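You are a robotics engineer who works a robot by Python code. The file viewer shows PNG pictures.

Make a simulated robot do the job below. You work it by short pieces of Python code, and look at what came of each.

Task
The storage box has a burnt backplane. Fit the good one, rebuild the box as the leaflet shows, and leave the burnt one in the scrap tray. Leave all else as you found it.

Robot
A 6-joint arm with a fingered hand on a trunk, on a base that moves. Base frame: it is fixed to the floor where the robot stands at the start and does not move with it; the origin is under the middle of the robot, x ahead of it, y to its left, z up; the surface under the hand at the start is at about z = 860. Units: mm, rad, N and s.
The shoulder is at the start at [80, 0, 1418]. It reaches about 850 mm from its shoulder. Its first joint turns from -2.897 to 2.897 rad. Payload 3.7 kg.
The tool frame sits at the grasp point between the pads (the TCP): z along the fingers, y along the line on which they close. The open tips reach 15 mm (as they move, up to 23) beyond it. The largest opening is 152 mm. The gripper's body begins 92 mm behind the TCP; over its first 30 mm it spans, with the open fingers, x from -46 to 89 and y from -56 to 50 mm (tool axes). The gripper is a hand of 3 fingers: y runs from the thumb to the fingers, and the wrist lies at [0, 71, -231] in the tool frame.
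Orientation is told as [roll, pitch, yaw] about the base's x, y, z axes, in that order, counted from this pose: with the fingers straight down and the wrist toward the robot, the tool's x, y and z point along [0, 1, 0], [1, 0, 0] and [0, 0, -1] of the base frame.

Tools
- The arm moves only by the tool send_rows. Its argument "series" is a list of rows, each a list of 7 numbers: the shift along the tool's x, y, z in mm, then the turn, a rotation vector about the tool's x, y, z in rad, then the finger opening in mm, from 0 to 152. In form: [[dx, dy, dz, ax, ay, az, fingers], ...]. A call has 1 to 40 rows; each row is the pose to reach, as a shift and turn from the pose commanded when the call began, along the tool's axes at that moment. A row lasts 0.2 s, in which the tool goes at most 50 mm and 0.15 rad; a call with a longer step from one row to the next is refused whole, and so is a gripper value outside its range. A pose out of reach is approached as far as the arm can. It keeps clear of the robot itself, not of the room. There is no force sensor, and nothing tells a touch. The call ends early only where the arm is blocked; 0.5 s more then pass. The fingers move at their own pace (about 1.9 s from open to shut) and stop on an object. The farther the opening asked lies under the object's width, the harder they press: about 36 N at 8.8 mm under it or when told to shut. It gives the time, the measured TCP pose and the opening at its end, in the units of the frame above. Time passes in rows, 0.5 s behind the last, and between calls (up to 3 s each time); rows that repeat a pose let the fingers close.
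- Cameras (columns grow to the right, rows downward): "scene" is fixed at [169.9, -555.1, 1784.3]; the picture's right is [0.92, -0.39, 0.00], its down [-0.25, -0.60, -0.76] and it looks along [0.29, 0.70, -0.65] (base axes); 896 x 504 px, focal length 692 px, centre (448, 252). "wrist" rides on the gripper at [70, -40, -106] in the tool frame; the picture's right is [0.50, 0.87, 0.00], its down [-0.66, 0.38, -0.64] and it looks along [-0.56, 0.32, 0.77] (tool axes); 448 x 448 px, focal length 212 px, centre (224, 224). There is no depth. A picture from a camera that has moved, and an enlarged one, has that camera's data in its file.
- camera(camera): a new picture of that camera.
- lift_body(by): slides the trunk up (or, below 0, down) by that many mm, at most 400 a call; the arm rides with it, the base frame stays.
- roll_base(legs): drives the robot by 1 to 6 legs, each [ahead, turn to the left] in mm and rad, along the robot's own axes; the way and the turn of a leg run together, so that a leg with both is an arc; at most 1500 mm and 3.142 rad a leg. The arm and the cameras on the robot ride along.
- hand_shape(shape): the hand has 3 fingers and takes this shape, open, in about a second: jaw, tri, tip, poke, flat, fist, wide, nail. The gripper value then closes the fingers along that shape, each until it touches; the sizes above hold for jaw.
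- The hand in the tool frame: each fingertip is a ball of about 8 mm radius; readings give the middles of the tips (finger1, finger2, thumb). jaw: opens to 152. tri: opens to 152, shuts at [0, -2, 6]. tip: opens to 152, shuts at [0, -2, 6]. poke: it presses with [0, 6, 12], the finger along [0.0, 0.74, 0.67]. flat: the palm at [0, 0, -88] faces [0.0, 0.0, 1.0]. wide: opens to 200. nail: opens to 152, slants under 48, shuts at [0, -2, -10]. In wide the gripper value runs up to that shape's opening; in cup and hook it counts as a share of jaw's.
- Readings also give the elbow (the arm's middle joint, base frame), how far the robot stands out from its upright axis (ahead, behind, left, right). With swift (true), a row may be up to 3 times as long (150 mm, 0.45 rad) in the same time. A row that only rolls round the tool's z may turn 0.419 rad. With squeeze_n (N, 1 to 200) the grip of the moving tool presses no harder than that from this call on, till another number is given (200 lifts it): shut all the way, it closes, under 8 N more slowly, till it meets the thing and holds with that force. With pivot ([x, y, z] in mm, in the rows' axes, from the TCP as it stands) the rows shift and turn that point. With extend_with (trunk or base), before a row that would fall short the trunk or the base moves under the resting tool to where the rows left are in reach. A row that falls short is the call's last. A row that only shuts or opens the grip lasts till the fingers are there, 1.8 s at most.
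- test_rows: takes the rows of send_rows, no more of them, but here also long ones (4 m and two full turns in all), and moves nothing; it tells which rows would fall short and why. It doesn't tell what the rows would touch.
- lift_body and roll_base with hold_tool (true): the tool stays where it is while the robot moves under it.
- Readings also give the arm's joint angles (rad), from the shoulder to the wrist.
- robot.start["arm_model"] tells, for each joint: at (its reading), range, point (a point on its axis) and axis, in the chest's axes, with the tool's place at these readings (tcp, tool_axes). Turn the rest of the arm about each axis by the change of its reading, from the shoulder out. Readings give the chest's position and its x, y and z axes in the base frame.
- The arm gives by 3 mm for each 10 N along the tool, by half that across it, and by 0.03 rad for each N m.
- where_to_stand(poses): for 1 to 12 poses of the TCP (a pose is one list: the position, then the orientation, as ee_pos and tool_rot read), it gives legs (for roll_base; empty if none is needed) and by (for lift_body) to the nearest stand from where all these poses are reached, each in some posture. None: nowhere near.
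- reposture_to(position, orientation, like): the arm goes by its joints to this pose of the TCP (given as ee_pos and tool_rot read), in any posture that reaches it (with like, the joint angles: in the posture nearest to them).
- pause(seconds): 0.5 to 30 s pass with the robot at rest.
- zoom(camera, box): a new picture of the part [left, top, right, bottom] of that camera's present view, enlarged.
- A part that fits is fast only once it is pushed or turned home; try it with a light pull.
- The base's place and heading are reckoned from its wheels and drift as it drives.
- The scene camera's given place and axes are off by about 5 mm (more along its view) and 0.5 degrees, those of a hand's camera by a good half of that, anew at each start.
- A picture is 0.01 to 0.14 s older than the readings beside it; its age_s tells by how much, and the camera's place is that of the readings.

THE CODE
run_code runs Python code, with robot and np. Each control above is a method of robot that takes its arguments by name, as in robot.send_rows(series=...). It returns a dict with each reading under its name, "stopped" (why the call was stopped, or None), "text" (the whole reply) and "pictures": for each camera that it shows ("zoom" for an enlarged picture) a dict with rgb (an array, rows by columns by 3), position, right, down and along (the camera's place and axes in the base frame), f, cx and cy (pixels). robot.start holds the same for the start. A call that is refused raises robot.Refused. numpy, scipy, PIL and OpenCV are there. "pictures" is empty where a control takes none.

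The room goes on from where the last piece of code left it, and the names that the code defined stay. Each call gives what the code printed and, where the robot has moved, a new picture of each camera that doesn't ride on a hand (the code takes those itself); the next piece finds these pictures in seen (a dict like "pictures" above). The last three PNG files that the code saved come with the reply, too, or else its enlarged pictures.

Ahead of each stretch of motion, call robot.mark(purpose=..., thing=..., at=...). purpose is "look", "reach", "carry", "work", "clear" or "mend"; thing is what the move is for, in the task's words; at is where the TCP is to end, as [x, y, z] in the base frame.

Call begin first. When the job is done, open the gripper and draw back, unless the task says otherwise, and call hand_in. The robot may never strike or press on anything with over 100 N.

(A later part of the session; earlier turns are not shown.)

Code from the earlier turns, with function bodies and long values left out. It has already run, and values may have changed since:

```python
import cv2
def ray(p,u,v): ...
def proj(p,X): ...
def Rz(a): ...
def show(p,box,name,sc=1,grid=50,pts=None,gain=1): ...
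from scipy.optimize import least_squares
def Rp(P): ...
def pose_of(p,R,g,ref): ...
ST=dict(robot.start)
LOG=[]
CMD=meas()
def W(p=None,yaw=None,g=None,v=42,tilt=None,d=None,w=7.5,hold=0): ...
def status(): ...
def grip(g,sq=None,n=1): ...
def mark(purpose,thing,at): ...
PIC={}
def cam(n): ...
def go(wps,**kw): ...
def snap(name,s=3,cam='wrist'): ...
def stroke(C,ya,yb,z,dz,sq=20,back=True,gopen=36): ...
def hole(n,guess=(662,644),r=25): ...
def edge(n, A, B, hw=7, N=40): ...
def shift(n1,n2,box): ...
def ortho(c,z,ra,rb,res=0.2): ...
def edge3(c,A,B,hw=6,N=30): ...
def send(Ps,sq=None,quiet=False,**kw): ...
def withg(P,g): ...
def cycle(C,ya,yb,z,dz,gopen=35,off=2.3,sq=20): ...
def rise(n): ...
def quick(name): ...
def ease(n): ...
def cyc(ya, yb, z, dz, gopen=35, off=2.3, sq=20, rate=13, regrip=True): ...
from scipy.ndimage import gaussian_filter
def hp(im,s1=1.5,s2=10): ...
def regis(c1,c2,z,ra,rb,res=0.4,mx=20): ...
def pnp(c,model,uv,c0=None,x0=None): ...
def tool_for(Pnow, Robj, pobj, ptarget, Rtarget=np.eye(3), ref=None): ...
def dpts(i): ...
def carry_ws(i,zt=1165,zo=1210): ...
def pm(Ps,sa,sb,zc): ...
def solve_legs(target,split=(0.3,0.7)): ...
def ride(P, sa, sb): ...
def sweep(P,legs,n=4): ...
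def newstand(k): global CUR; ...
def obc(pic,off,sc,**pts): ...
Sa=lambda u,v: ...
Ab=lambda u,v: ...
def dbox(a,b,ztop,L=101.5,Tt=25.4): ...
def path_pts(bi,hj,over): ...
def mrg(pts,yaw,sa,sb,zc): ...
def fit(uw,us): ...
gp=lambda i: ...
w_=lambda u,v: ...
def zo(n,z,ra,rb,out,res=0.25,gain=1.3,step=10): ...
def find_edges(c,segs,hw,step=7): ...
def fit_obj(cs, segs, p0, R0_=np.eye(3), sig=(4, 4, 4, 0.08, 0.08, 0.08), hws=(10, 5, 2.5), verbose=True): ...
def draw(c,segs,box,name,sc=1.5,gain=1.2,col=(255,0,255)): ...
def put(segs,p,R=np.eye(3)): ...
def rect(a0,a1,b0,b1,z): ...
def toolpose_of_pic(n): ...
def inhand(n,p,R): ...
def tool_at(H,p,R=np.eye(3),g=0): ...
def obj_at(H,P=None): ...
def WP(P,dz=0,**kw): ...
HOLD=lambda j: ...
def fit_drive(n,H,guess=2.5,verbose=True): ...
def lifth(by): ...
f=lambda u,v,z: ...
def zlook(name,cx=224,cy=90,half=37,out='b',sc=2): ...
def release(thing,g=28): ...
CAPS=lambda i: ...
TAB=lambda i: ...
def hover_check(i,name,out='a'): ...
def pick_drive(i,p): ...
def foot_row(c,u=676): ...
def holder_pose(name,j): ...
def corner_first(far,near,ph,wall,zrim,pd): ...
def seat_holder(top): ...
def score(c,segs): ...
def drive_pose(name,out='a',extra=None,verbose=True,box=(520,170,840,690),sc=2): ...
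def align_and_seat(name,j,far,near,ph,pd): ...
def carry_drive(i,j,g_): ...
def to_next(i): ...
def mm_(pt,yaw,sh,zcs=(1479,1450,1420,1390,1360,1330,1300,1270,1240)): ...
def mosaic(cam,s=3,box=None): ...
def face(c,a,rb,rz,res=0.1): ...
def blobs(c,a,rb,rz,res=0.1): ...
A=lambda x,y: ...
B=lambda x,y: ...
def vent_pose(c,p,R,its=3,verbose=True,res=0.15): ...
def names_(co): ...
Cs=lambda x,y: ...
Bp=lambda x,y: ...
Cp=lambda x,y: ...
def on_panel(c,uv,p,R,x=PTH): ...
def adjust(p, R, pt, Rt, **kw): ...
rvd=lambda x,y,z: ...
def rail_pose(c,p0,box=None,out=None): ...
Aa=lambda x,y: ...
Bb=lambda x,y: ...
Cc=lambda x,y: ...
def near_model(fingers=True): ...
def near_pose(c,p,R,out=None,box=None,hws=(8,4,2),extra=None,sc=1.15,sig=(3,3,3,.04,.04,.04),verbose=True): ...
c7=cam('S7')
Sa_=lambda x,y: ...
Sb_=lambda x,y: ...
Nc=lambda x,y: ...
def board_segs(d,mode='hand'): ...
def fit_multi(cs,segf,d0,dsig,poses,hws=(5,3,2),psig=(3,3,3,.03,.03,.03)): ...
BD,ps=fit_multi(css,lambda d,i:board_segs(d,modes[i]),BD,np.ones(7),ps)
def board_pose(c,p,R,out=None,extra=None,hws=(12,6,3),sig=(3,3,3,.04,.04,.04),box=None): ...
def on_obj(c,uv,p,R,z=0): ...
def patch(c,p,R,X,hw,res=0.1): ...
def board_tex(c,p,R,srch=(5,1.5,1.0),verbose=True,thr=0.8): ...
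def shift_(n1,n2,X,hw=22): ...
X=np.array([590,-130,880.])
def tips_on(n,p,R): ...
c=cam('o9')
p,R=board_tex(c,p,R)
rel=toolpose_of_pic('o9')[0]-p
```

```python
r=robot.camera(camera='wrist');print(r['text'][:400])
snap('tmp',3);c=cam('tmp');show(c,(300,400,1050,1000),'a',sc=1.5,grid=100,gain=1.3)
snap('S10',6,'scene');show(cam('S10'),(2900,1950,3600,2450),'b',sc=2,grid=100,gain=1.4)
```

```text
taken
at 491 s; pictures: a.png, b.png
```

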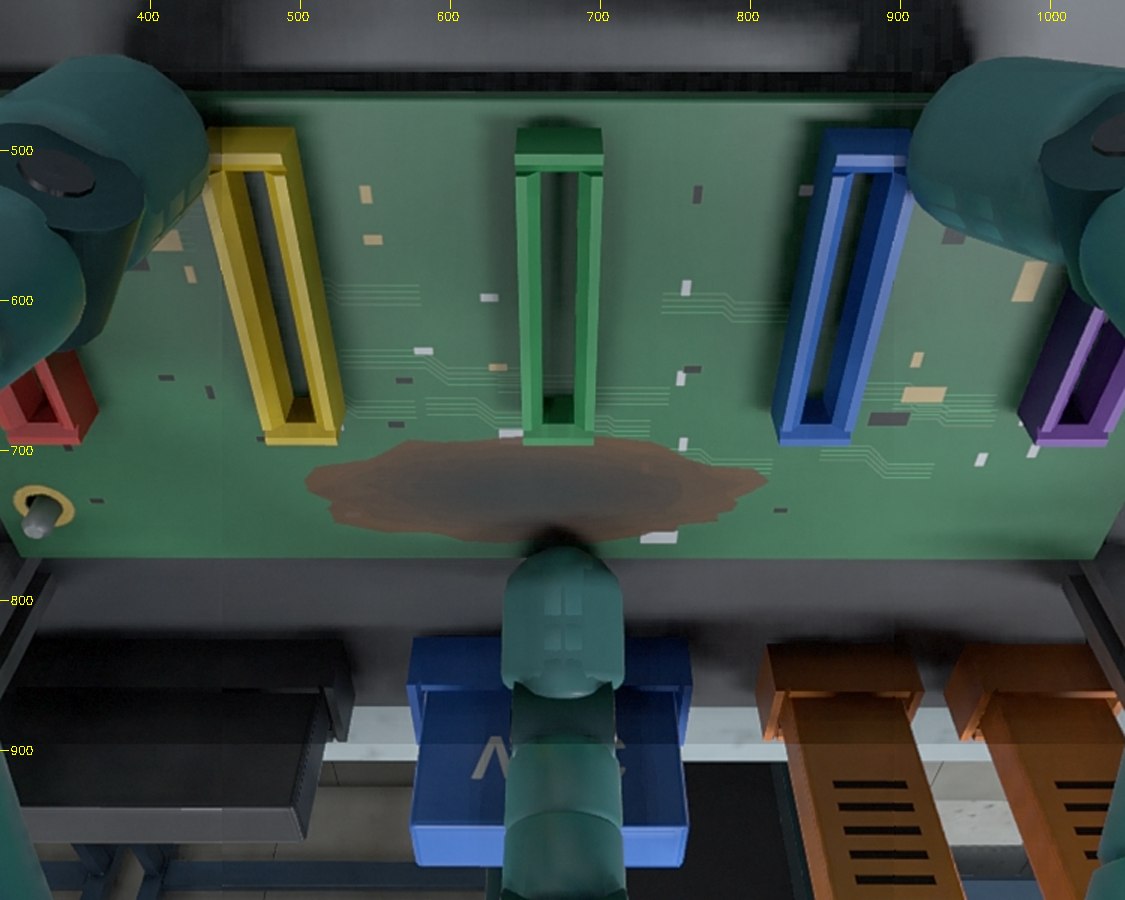

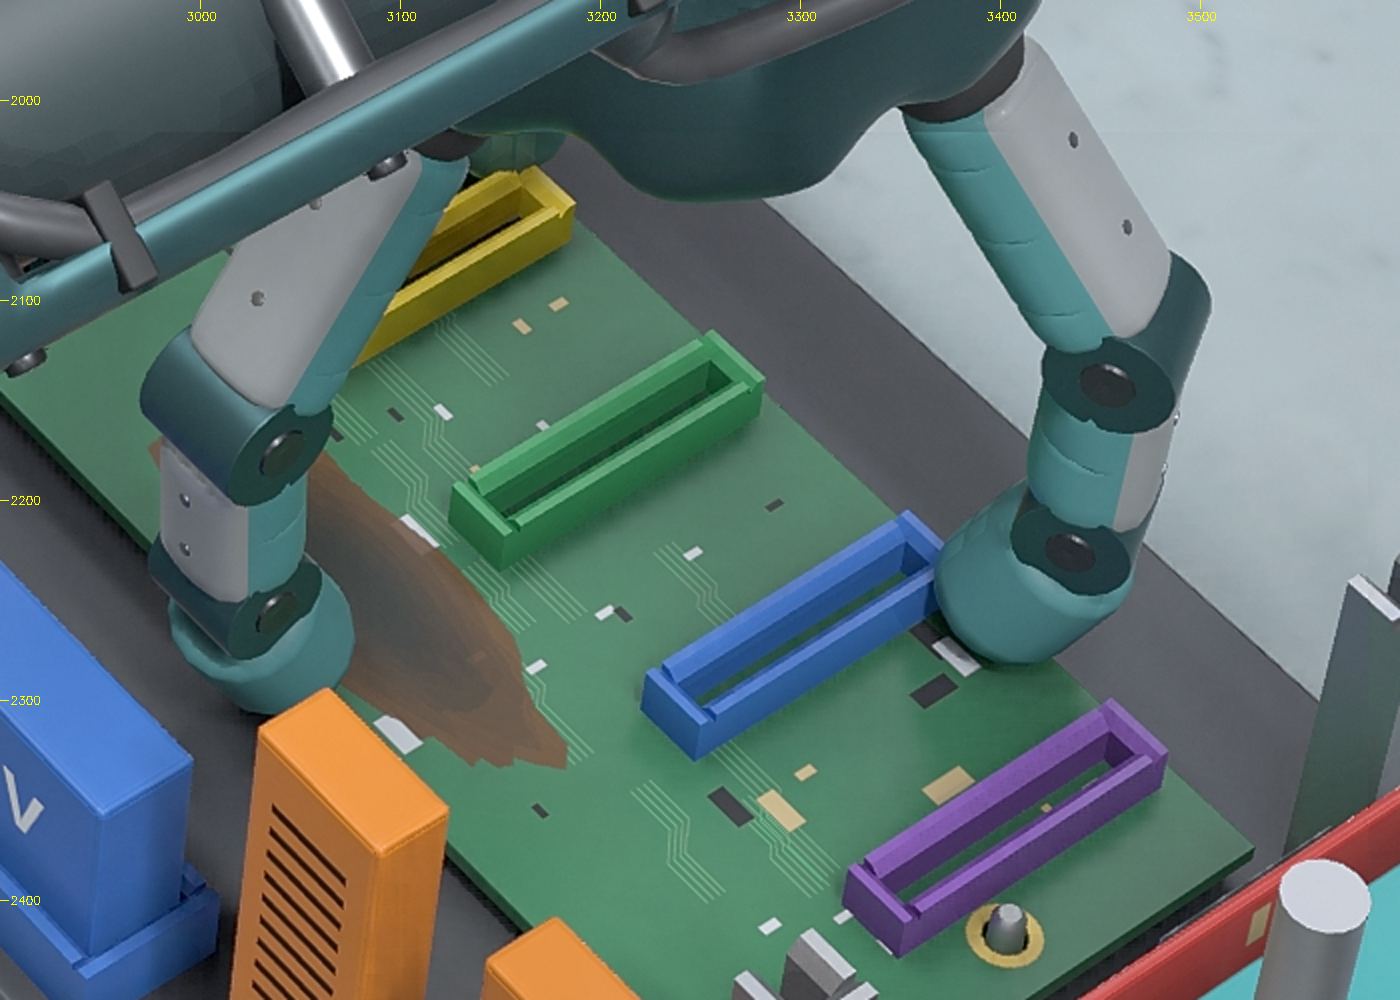

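```python
def about(piv,rv_,d=(0,0,0),g=None):
    dR=rvd(*rv_);return pose_of(np.array(piv)+dR@(CMD[:3]-piv)+d,dR@Rp(CMD),CMD[6] if g is None else g,CMD[3])
piv=CMD[:3]+[30,0,-6]
P=about(piv,(0,1.3,0));print(P)
send([P]*5,sq=8)
snap('o10',6);c=cam('o10');p,R=board_tex(c,p,R);rel=toolpose_of_pic('o10')[0]-p;print('rel',rel,np.linalg.norm(np.array(ST['fingertips'])[:,:2],axis=1))
print(tips_on('o10',p,R))
draw(c,put(board_segs(BD),p,R),(0,500,2688,2000),'a',sc=.6,gain=1.3)
```

```text
[ 600.94  -68.3   894.58 -120.      0.      1.3     0.  ]
t 491.8 stop None meas [ 599.83  -68.5   895.18 -119.87   -0.22    1.11   97.8 ] err [-1.11 -0.2   0.6   0.13 -0.22 -0.19] trunk 1475.9 q [0.323, -0.073, 0.0, 1.754, 0.628, -1.401, 1.991] tips [[51.2, 28.7, 5.9], [-45.8, 27.4, 5.6], [0.5, -59.7, 5.3]]
board [589.04 -68.   880.79] [0.05 1.19 0.04] n 14 inl 12 med 0.31
rel [11.07 -0.42 14.32] [58.7  53.37 59.7 ]
[[ 40.85 -50.84   8.85]
 [-42.59  -1.36   8.92]
 [ 40.97  51.07   9.07]]
at 492 s; pictures: scene, a.png
```

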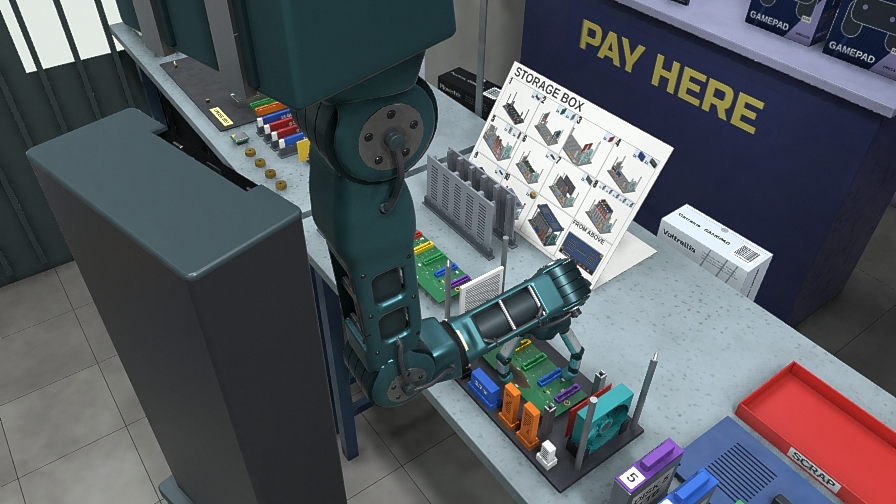

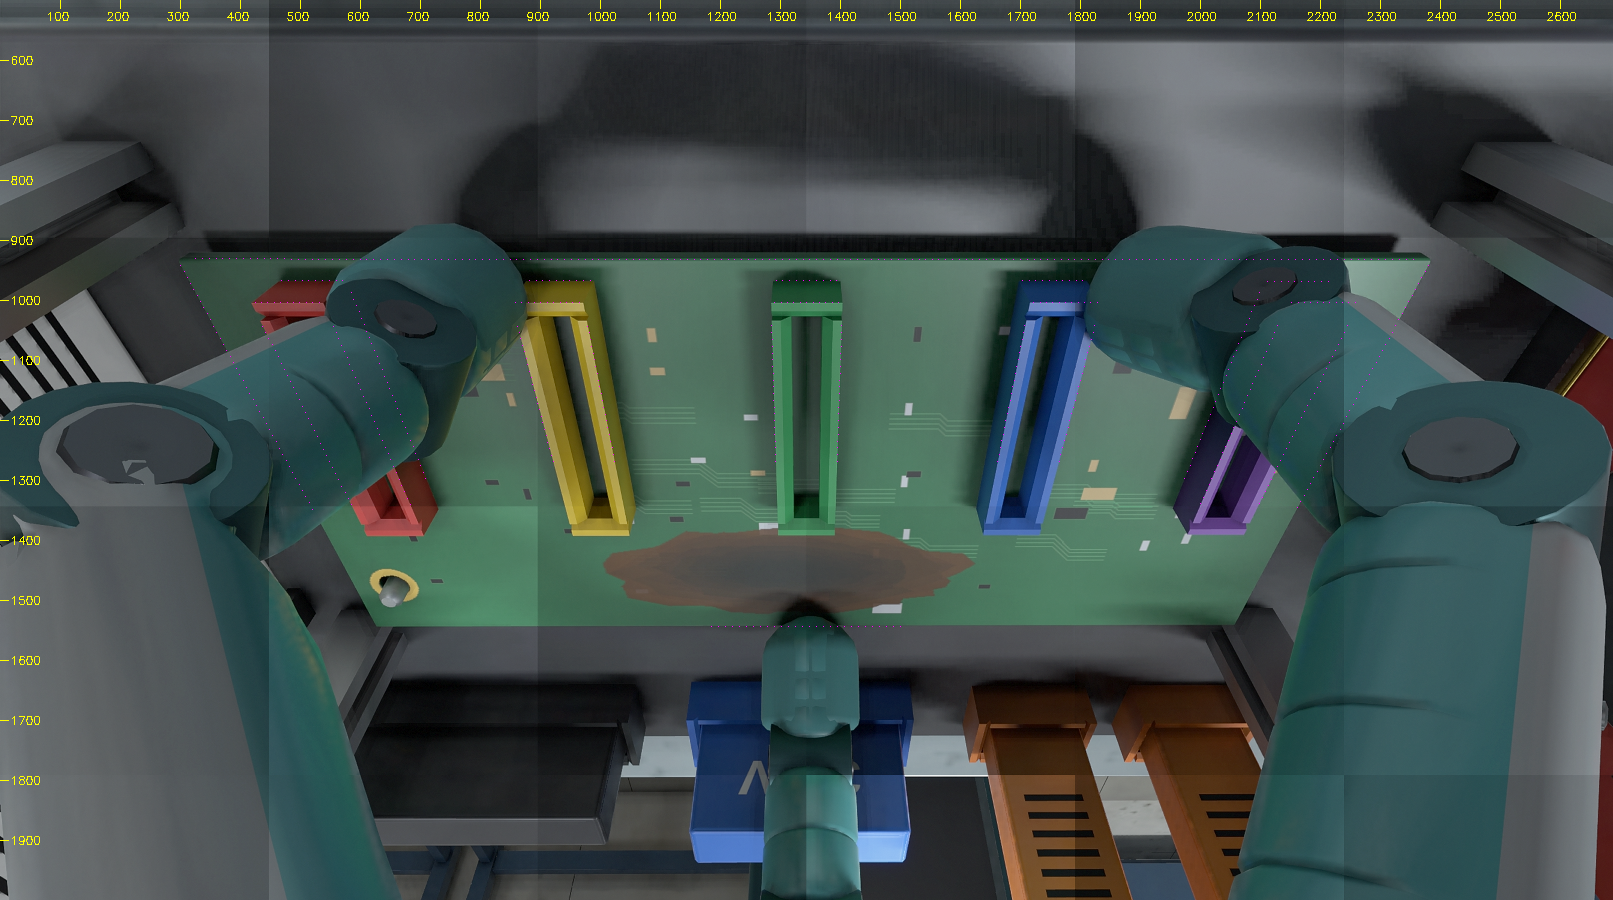

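```python
H=inhand('o10',p,R)
mark('work','burnt backplane',CMD[:3]+[0,0,15])
go([W(d=[-0.3,0,4],tilt=(0,0.3),v=2,hold=1)],smooth=.6,sq=8)
snap('o11',6);c=cam('o11');p,R=board_tex(c,*obj_at(H));rel=toolpose_of_pic('o11')[0]-p;print('rel',rel,np.linalg.norm(np.array(ST['fingertips'])[:,:2],axis=1))
print(tips_on('o11',p,R))
draw(c,put(board_segs(BD),p,R),(0,500,2688,2000),'a',sc=.6,gain=1.3)
```

```text
rows 4 min margin 0.61 at row 0 [ 600.85  -68.3   895.81 -120.  ] q [0.32, -0.07, 0.0, 1.75, 0.63, -1.4, 1.99] max dq 0.01
t 492.9 stop None meas [ 602.25  -69.31  899.63 -120.04   -0.16    0.03   77.  ] err [ 1.61 -1.01  1.06 -0.04 -0.16 -0.27] trunk 1473.7 q [0.326, -0.08, 0.0, 1.78, 0.63, -1.401, 1.99] tips [[42.7, 25.5, 6.0], [-29.6, 17.2, 3.7], [-0.6, -50.8, 5.1]]
board [588.   -67.84 879.3 ] [0.06 0.04 0.22] n 11 inl 9 med 0.30
rel [14.64 -1.6  20.49] [49.73 34.23 50.8 ]
[[ 38.65 -45.19  14.65]
 [-19.62  -1.58  16.81]
 [ 39.7   42.53  15.24]]
at 493 s; pictures: scene, a.png
```

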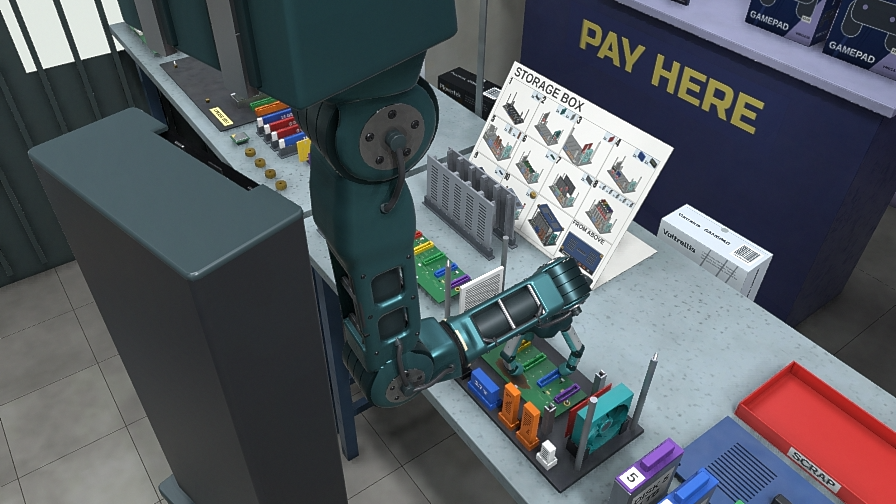

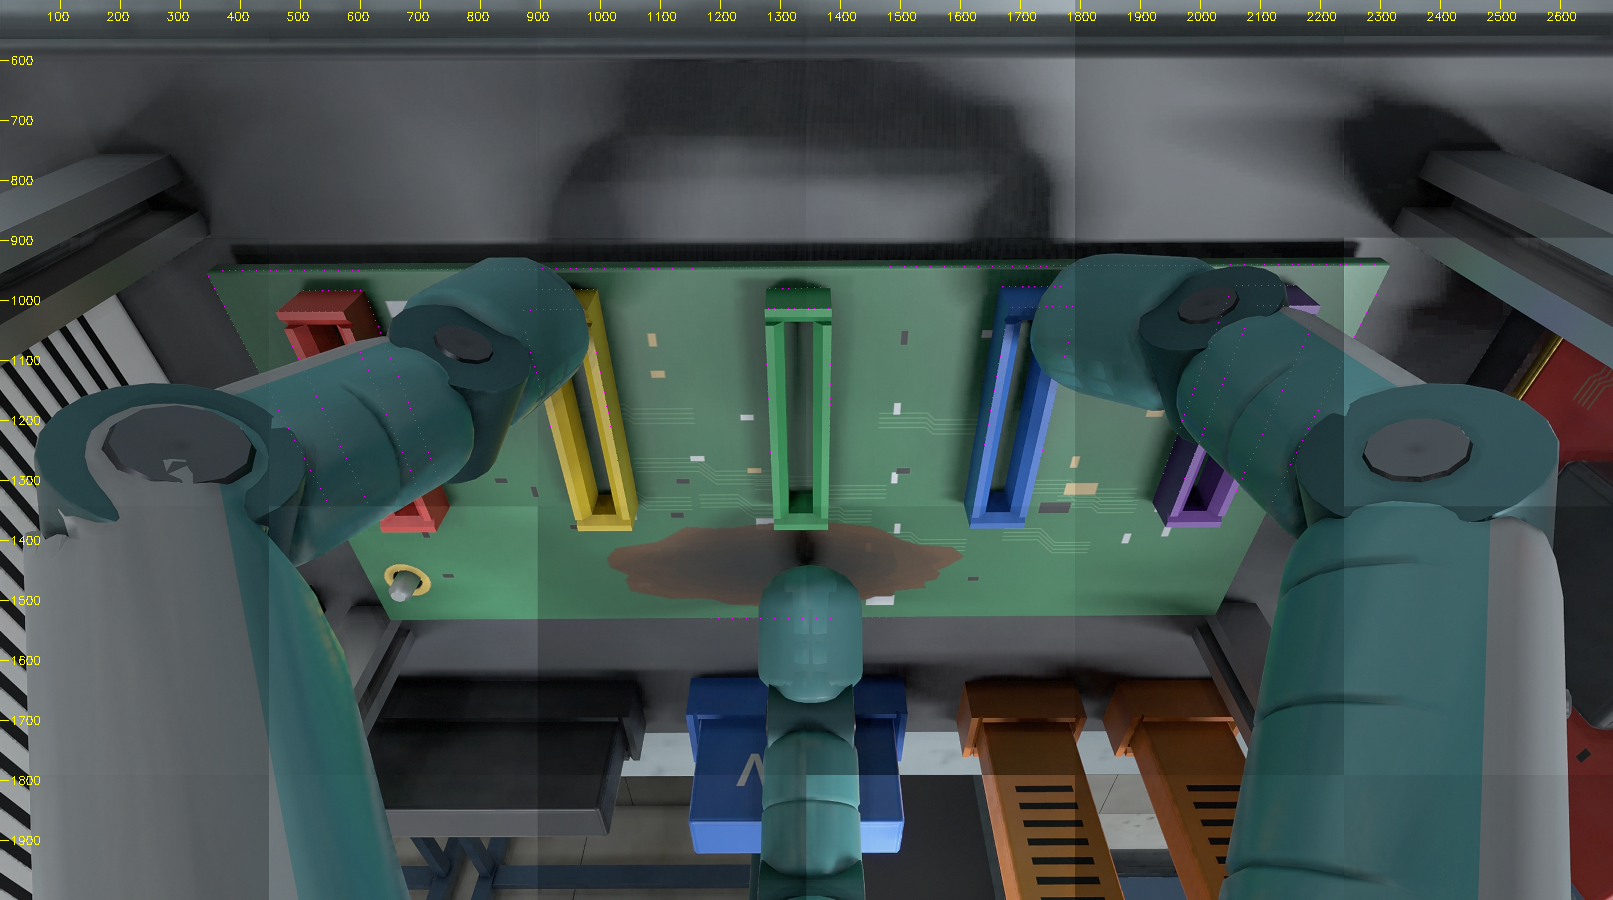

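```python
c9=cam('o9');p9,R9=board_tex(c9,[587.9,-68.7,880.2],np.eye(3));c10=cam('S10')
pS,RS=board_tex(c10,[587.9,-68.7,880.2],np.eye(3),srch=(3,1.5,1),thr=0.7)
def rays_obj(c,uvs,p,R):
    o=R.T@(np.array(c['position'])-p);return o,np.array([R.T@ray(c,*uv)[1] for uv in uvs])
o1_,d1_=rays_obj(c9,[(x/.6,500+y/.6) for x,y in [(1087,290),(1095,262),(1125,236),(1095,322),(1125,355)]],p9,R9)
o2_,d2_=rays_obj(c10,[(2900+x/2,1950+y/2) for x,y in [(937,590),(945,620),(975,650),(1015,663),(945,555)]],pS,RS)
def resb(x): return np.r_[np.linalg.norm(np.cross(x[:3]-o1_,d1_/np.linalg.norm(d1_,axis=1)[:,None]),axis=1)-x[3],np.linalg.norm(np.cross(x[:3]-o2_,d2_/np.linalg.norm(d2_,axis=1)[:,None]),axis=1)-x[3]]
s=least_squares(resb,[41,-51,9,8]);print(s.x,s.fun.round(2))
T9=tips_on('o9',p9,R9)
def ball(Cn,r,c):
    v=Cn-c['position'];v/=np.linalg.norm(v);e1=np.cross(v,[0,0,1]);e1/=np.linalg.norm(e1);e2=np.cross(v,e1);th=np.linspace(0,2*np.pi,25)
    P_=Cn+r*(np.cos(th)[:,None]*e1+np.sin(th)[:,None]*e2);return np.stack([P_[:-1],P_[1:]],1)
draw(c9,np.vstack([ball(R9@t_+p9,8,c9) for t_ in T9]),(500,750,2300,1850),'a',sc=.9,gain=1.5,col=(255,255,0))
draw(c10,np.vstack([ball(RS@t_+pS,8,c10) for t_ in T9]),(2940,2000,3540,2380),'b',sc=2.6,gain=1.5,col=(255,255,0))
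status()
```

```text
board [587.88 -68.72 880.21] [-0.04  0.07  0.05] n 15 inl 14 med 0.39
board [590.37 -67.51 878.22] [ 0.07  0.06 -0.29] n 12 inl 12 med 0.15
[ 42.15 -53.18   8.03   9.92] [-0.05  0.27 -0.12 -0.59  0.04  0.25  0.18 -0.17  0.04  0.14]
t 492.9 stop None meas [ 602.25  -69.31  899.63 -120.04   -0.16    0.03   77.  ] err [ 1.61 -1.01  1.06 -0.04 -0.16 -0.27] trunk 1473.7 q [0.326, -0.08, 0.0, 1.78, 0.63, -1.401, 1.99] tips [[42.7, 25.5, 6.0], [-29.6, 17.2, 3.7], [-0.6, -50.8, 5.1]]
at 493 s; pictures: a.png, b.png
```

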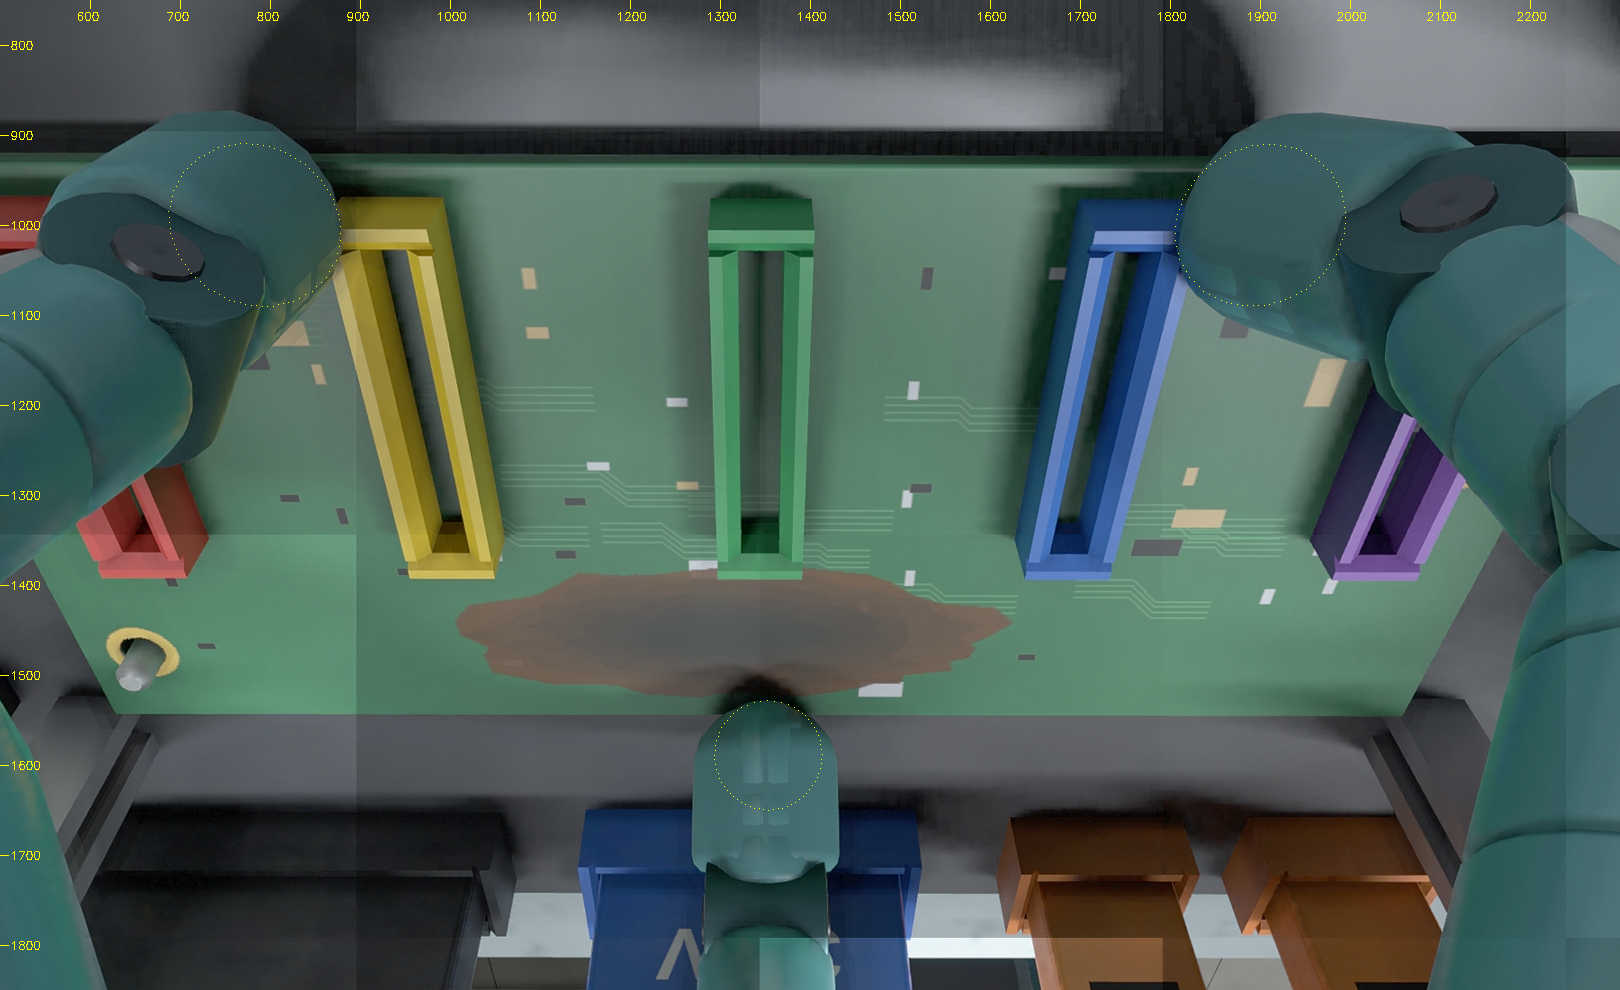

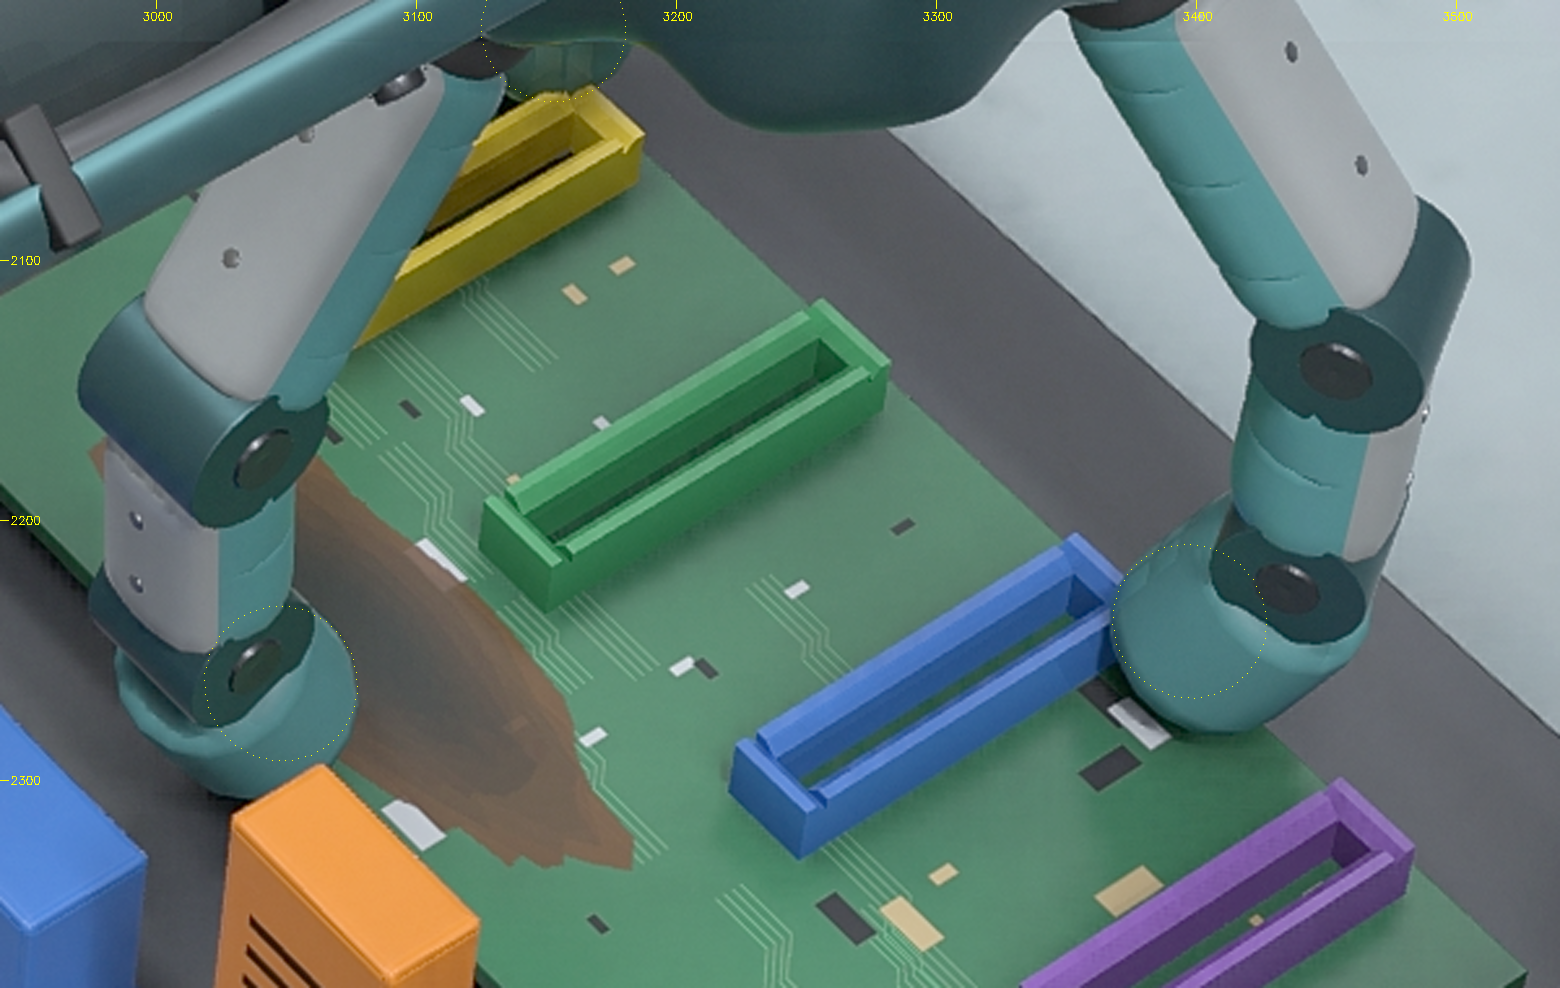

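```python
mark('mend','burnt backplane',[596,-68.4,891.5])
go([W(d=[0,0,1.5],g=60,v=3),W(g=110,hold=1.2),W([596.6,-68.3,897.5],tilt=(0,-3.6),v=3,w=1.5),W([596.6,-68.3,891.8],v=2.5,hold=.3)],smooth=.8,sq=12)
snap('o12',6);c=cam('o12');p,R=board_tex(c,[587.9,-68.5,880.6],rvd(0,1,0),srch=(6,3,1.5,1));rel=toolpose_of_pic('o12')[0]-p;print('rel',rel,np.linalg.norm(np.array(ST['fingertips'])[:,:2],axis=1))
print(tips_on('o12',p,R))
draw(c,put(board_segs(BD),p,R),(0,500,2688,2000),'a',sc=.6,gain=1.3)
snap('S11',6,'scene');show(cam('S11'),(2750,1900,3650,2560),'b',sc=1.7,grid=100,gain=1.4)
```

```text
rows 15 min margin 0.60 at row 4 [ 600.64  -68.3   900.08 -120.  ] q [0.32, -0.08, 0.0, 1.78, 0.63, -1.41, 2.0] max dq 0.02
t 501.7 stop None meas [ 593.66  -67.46  890.57 -119.81   -0.14   -3.63  105.3 ] err [-2.94  0.84 -1.23  0.19 -0.14 -0.03] trunk 1473.8 q [0.33, -0.147, 0.0, 1.801, 0.653, -1.318, 1.918] tips [[54.1, 30.9, 5.5], [-53.8, 31.5, 5.8], [-0.4, -62.7, 6.1]]
board [586.68 -67.73 878.92] [-0.05  0.19  0.02] n 16 inl 15 med 0.30
rel [ 7.07  0.48 12.05] [62.3  62.34 62.7 ]
[[ 38.87 -53.27   8.76]
 [-54.79  -0.09   2.19]
 [ 38.23  55.03   7.91]]
at 502 s; pictures: scene, a.png, b.png
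```

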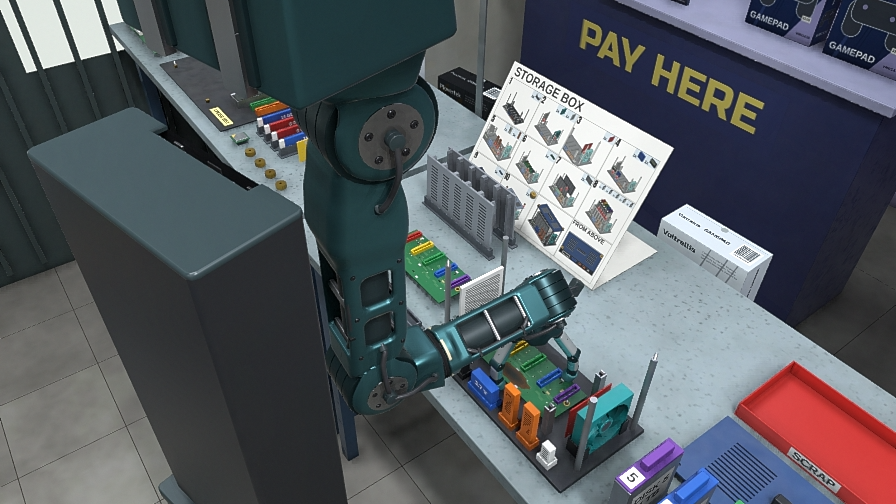

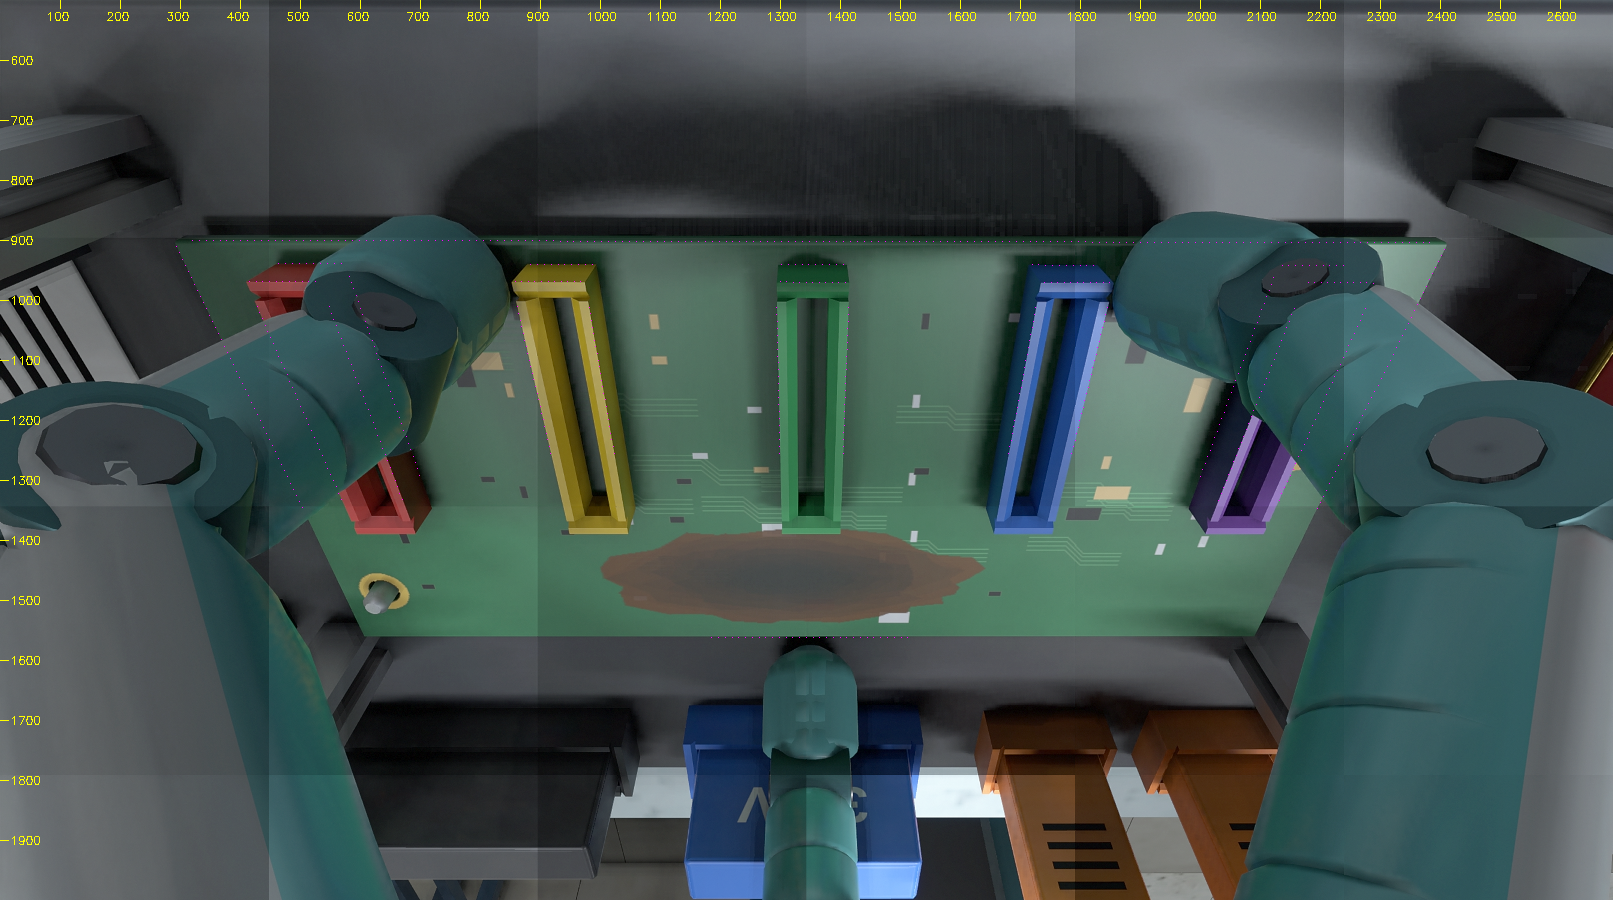

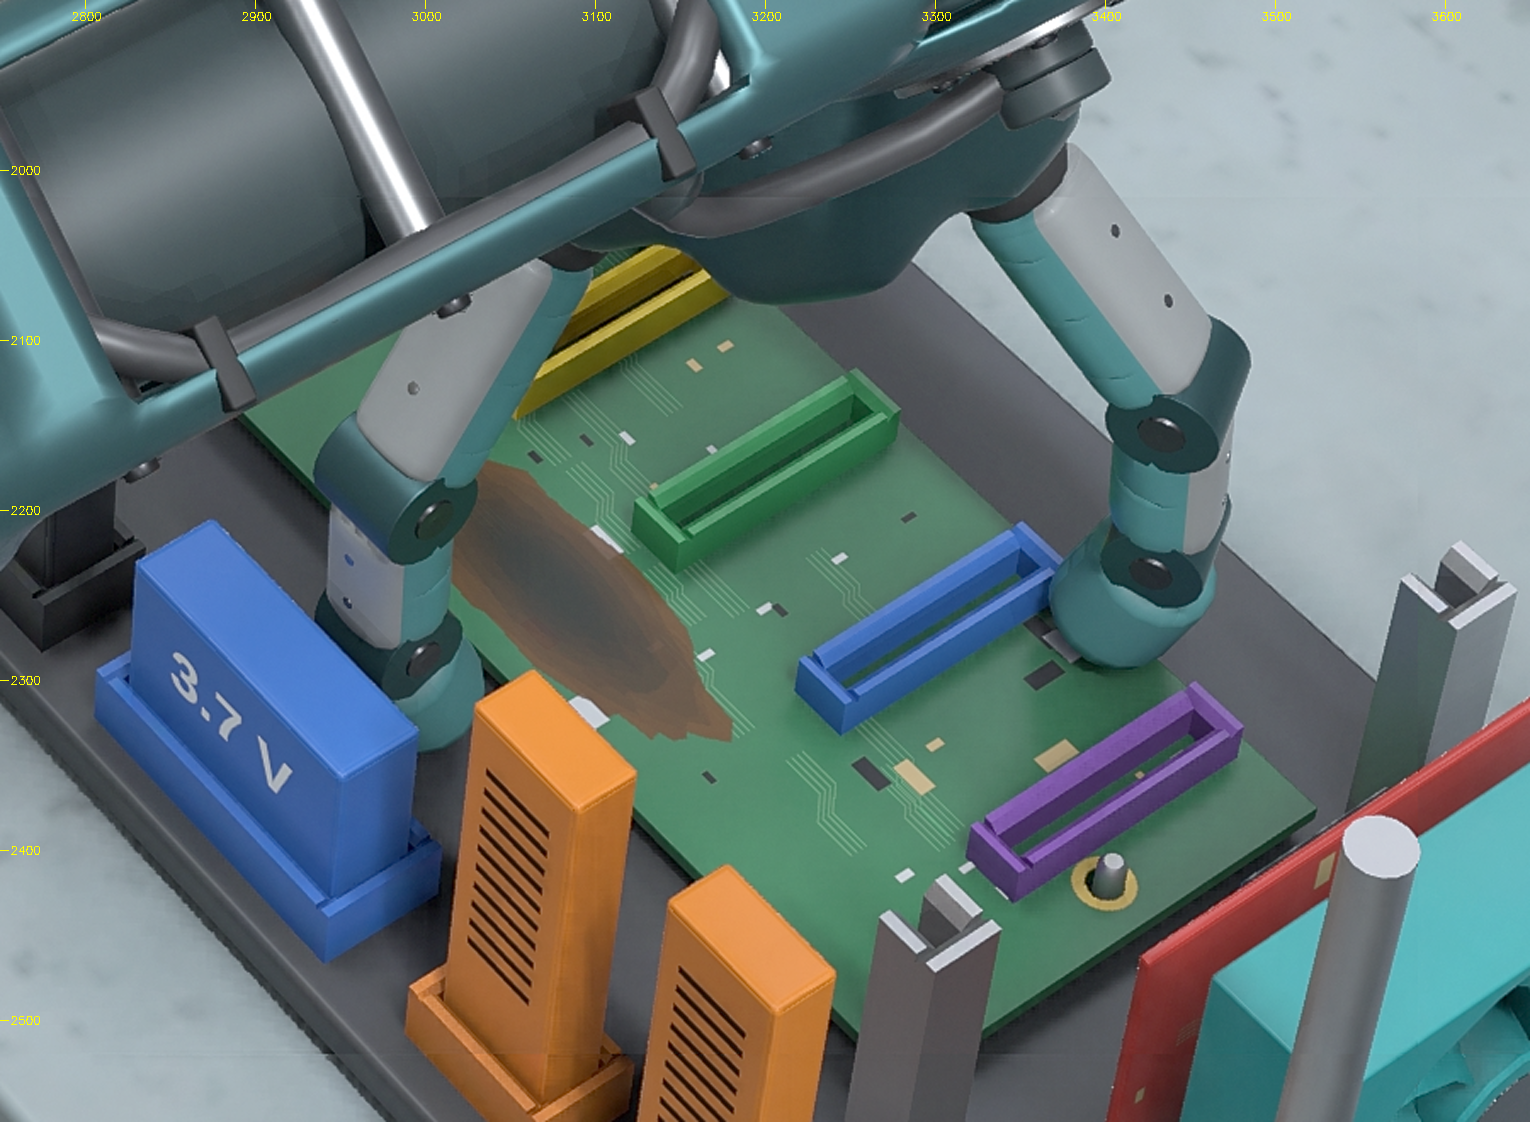

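```python
piv=CMD[:3]+[-62,0,-10]
P=about(piv,(0,0.9,0),d=(0.4,-0.3,-0.9));print(P)
go([WP(P,v=1,w=.5,hold=.3)],smooth=.6)
snap('o13',6);c=cam('o13');p,R=board_tex(c,p,rvd(0,1.5,0),srch=(6,3,1.5,1));rel=toolpose_of_pic('o13')[0]-p;print('rel',rel,np.linalg.norm(np.array(ST['fingertips'])[:,:2],axis=1))
print(tips_on('o13',p,R))
draw(c,put(board_segs(BD),p,R),(0,500,2688,2000),'a',sc=.6,gain=1.3)
```

```text
[ 597.15  -68.6   889.92 -120.      0.     -2.7   110.  ]
rows 3 min margin 0.67 at row 2 [ 597.15  -68.6   889.92 -120.  ] q [0.33, -0.12, 0.0, 1.78, 0.65, -1.33, 1.93] max dq 0.01
t 502.8 stop None meas [ 596.7   -68.27  892.91 -120.1    -0.44   -3.11  108.4 ] err [-0.45  0.33  2.99 -0.1  -0.44 -0.41] trunk 1476.3 q [0.323, -0.131, 0.0, 1.789, 0.641, -1.321, 1.936] tips [[54.6, 31.3, 5.6], [-53.8, 31.5, 5.8], [-0.4, -62.7, 6.1]]
board [587.61 -68.92 880.37] [-0.06  0.12  0.05] n 17 inl 16 med 0.38
rel [ 9.29  0.65 12.19] [62.94 62.34 62.7 ]
[[ 41.04 -53.87   8.79]
 [-52.66   0.32   2.91]
 [ 40.68  55.03   7.47]]
at 503 s; pictures: scene, a.png
```

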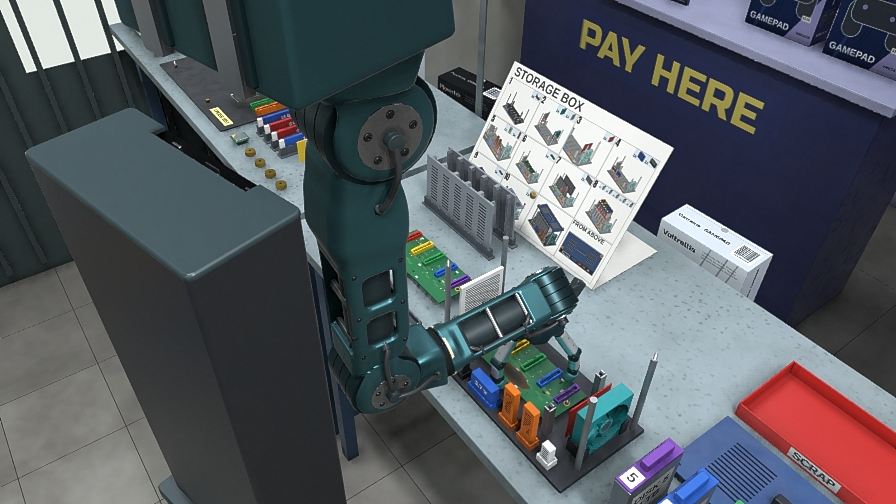

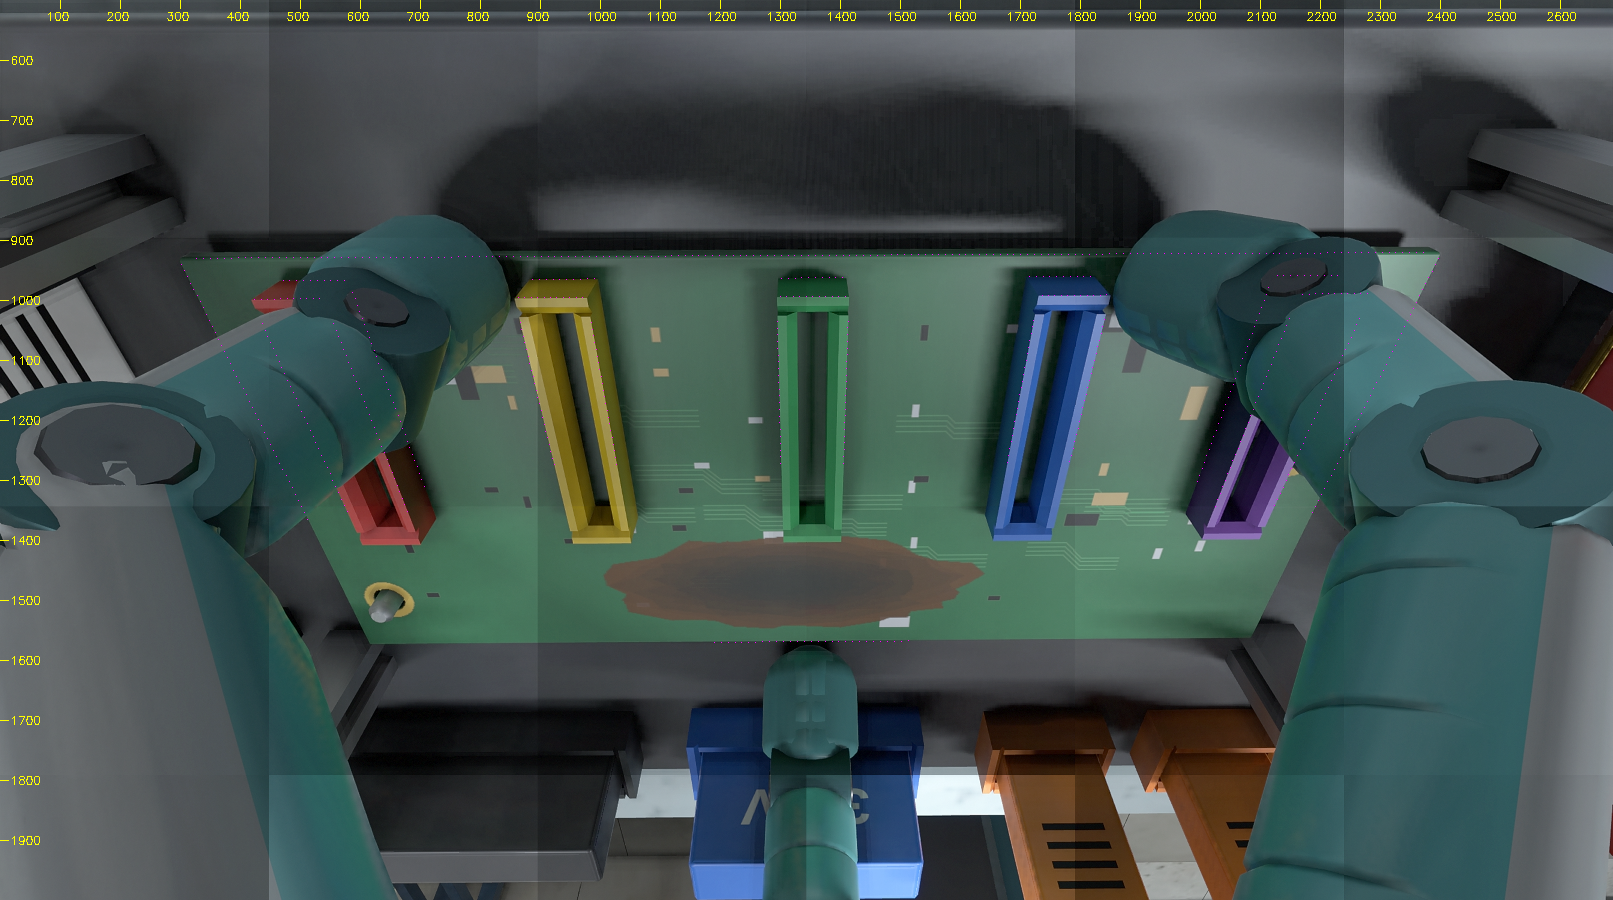

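```python
grip(0,sq=20,n=1)
def bcheck(n,p,R,out='a'):
    snap(n,6);c=cam(n);p,R=board_tex(c,p,R,srch=(7,3,1.5,1));print('rel',toolpose_of_pic(n)[0]-p);print(tips_on(n,p,R).round(1).tolist())
    draw(c,put(board_segs(BD),p,R),(0,500,2688,2000),out,sc=.6,gain=1.3);return p,R
p,R=bcheck('o14',p,R,'b')
mark('work','burnt backplane',CMD[:3]+[0,0,25])
go([W(d=[0,0,9],v=2.5)],smooth=.6,sq=20)
p,R=bcheck('o15',p+[0,0,2],R,'a')
```

```text
t 503.7 stop None meas [ 596.8   -68.01  892.35 -119.93   -0.3    -3.07  103.3 ] err [-0.35  0.59  2.42  0.07 -0.3  -0.37] trunk 1475.8 q [0.325, -0.131, 0.0, 1.789, 0.644, -1.325, 1.932] tips [[52.2, 30.5, 6.4], [-51.7, 30.7, 6.0], [-0.4, -60.8, 6.3]]
board [587.26 -68.26 879.99] [-0.03  0.16  0.01] n 16 inl 15 med 0.40
rel [ 9.88  0.15 12.17]
[[40.1, -52.4, 7.7], [-49.9, -0.6, 2.9], [40.2, 53.0, 7.3]]
rows 5 min margin 0.65 at row 4 [ 597.15  -68.6   898.92 -120.  ] q [0.33, -0.13, 0.0, 1.81, 0.65, -1.35, 1.95] max dq 0.01
t 505.2 stop None meas [ 601.5   -72.48  899.76 -120.13   -0.44   -3.38   60.6 ] err [ 4.35 -3.88  0.84 -0.13 -0.44 -0.68] trunk 1475.7 q [0.332, -0.127, 0.0, 1.817, 0.639, -1.347, 1.944] tips [[39.8, 22.4, 5.7], [-16.2, 9.0, -0.8], [-0.8, -31.1, 2.0]]
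board [587.28 -67.52 880.  ] [ 0.19 -0.03  0.03] n 11 inl 11 med 0.28
rel [14.42 -5.17 19.76]
[[37.9, -44.5, 15.8], [-4.1, -4.8, 19.5], [29.5, 22.2, 18.3]]
at 511 s; pictures: scene, b.png, a.png
```

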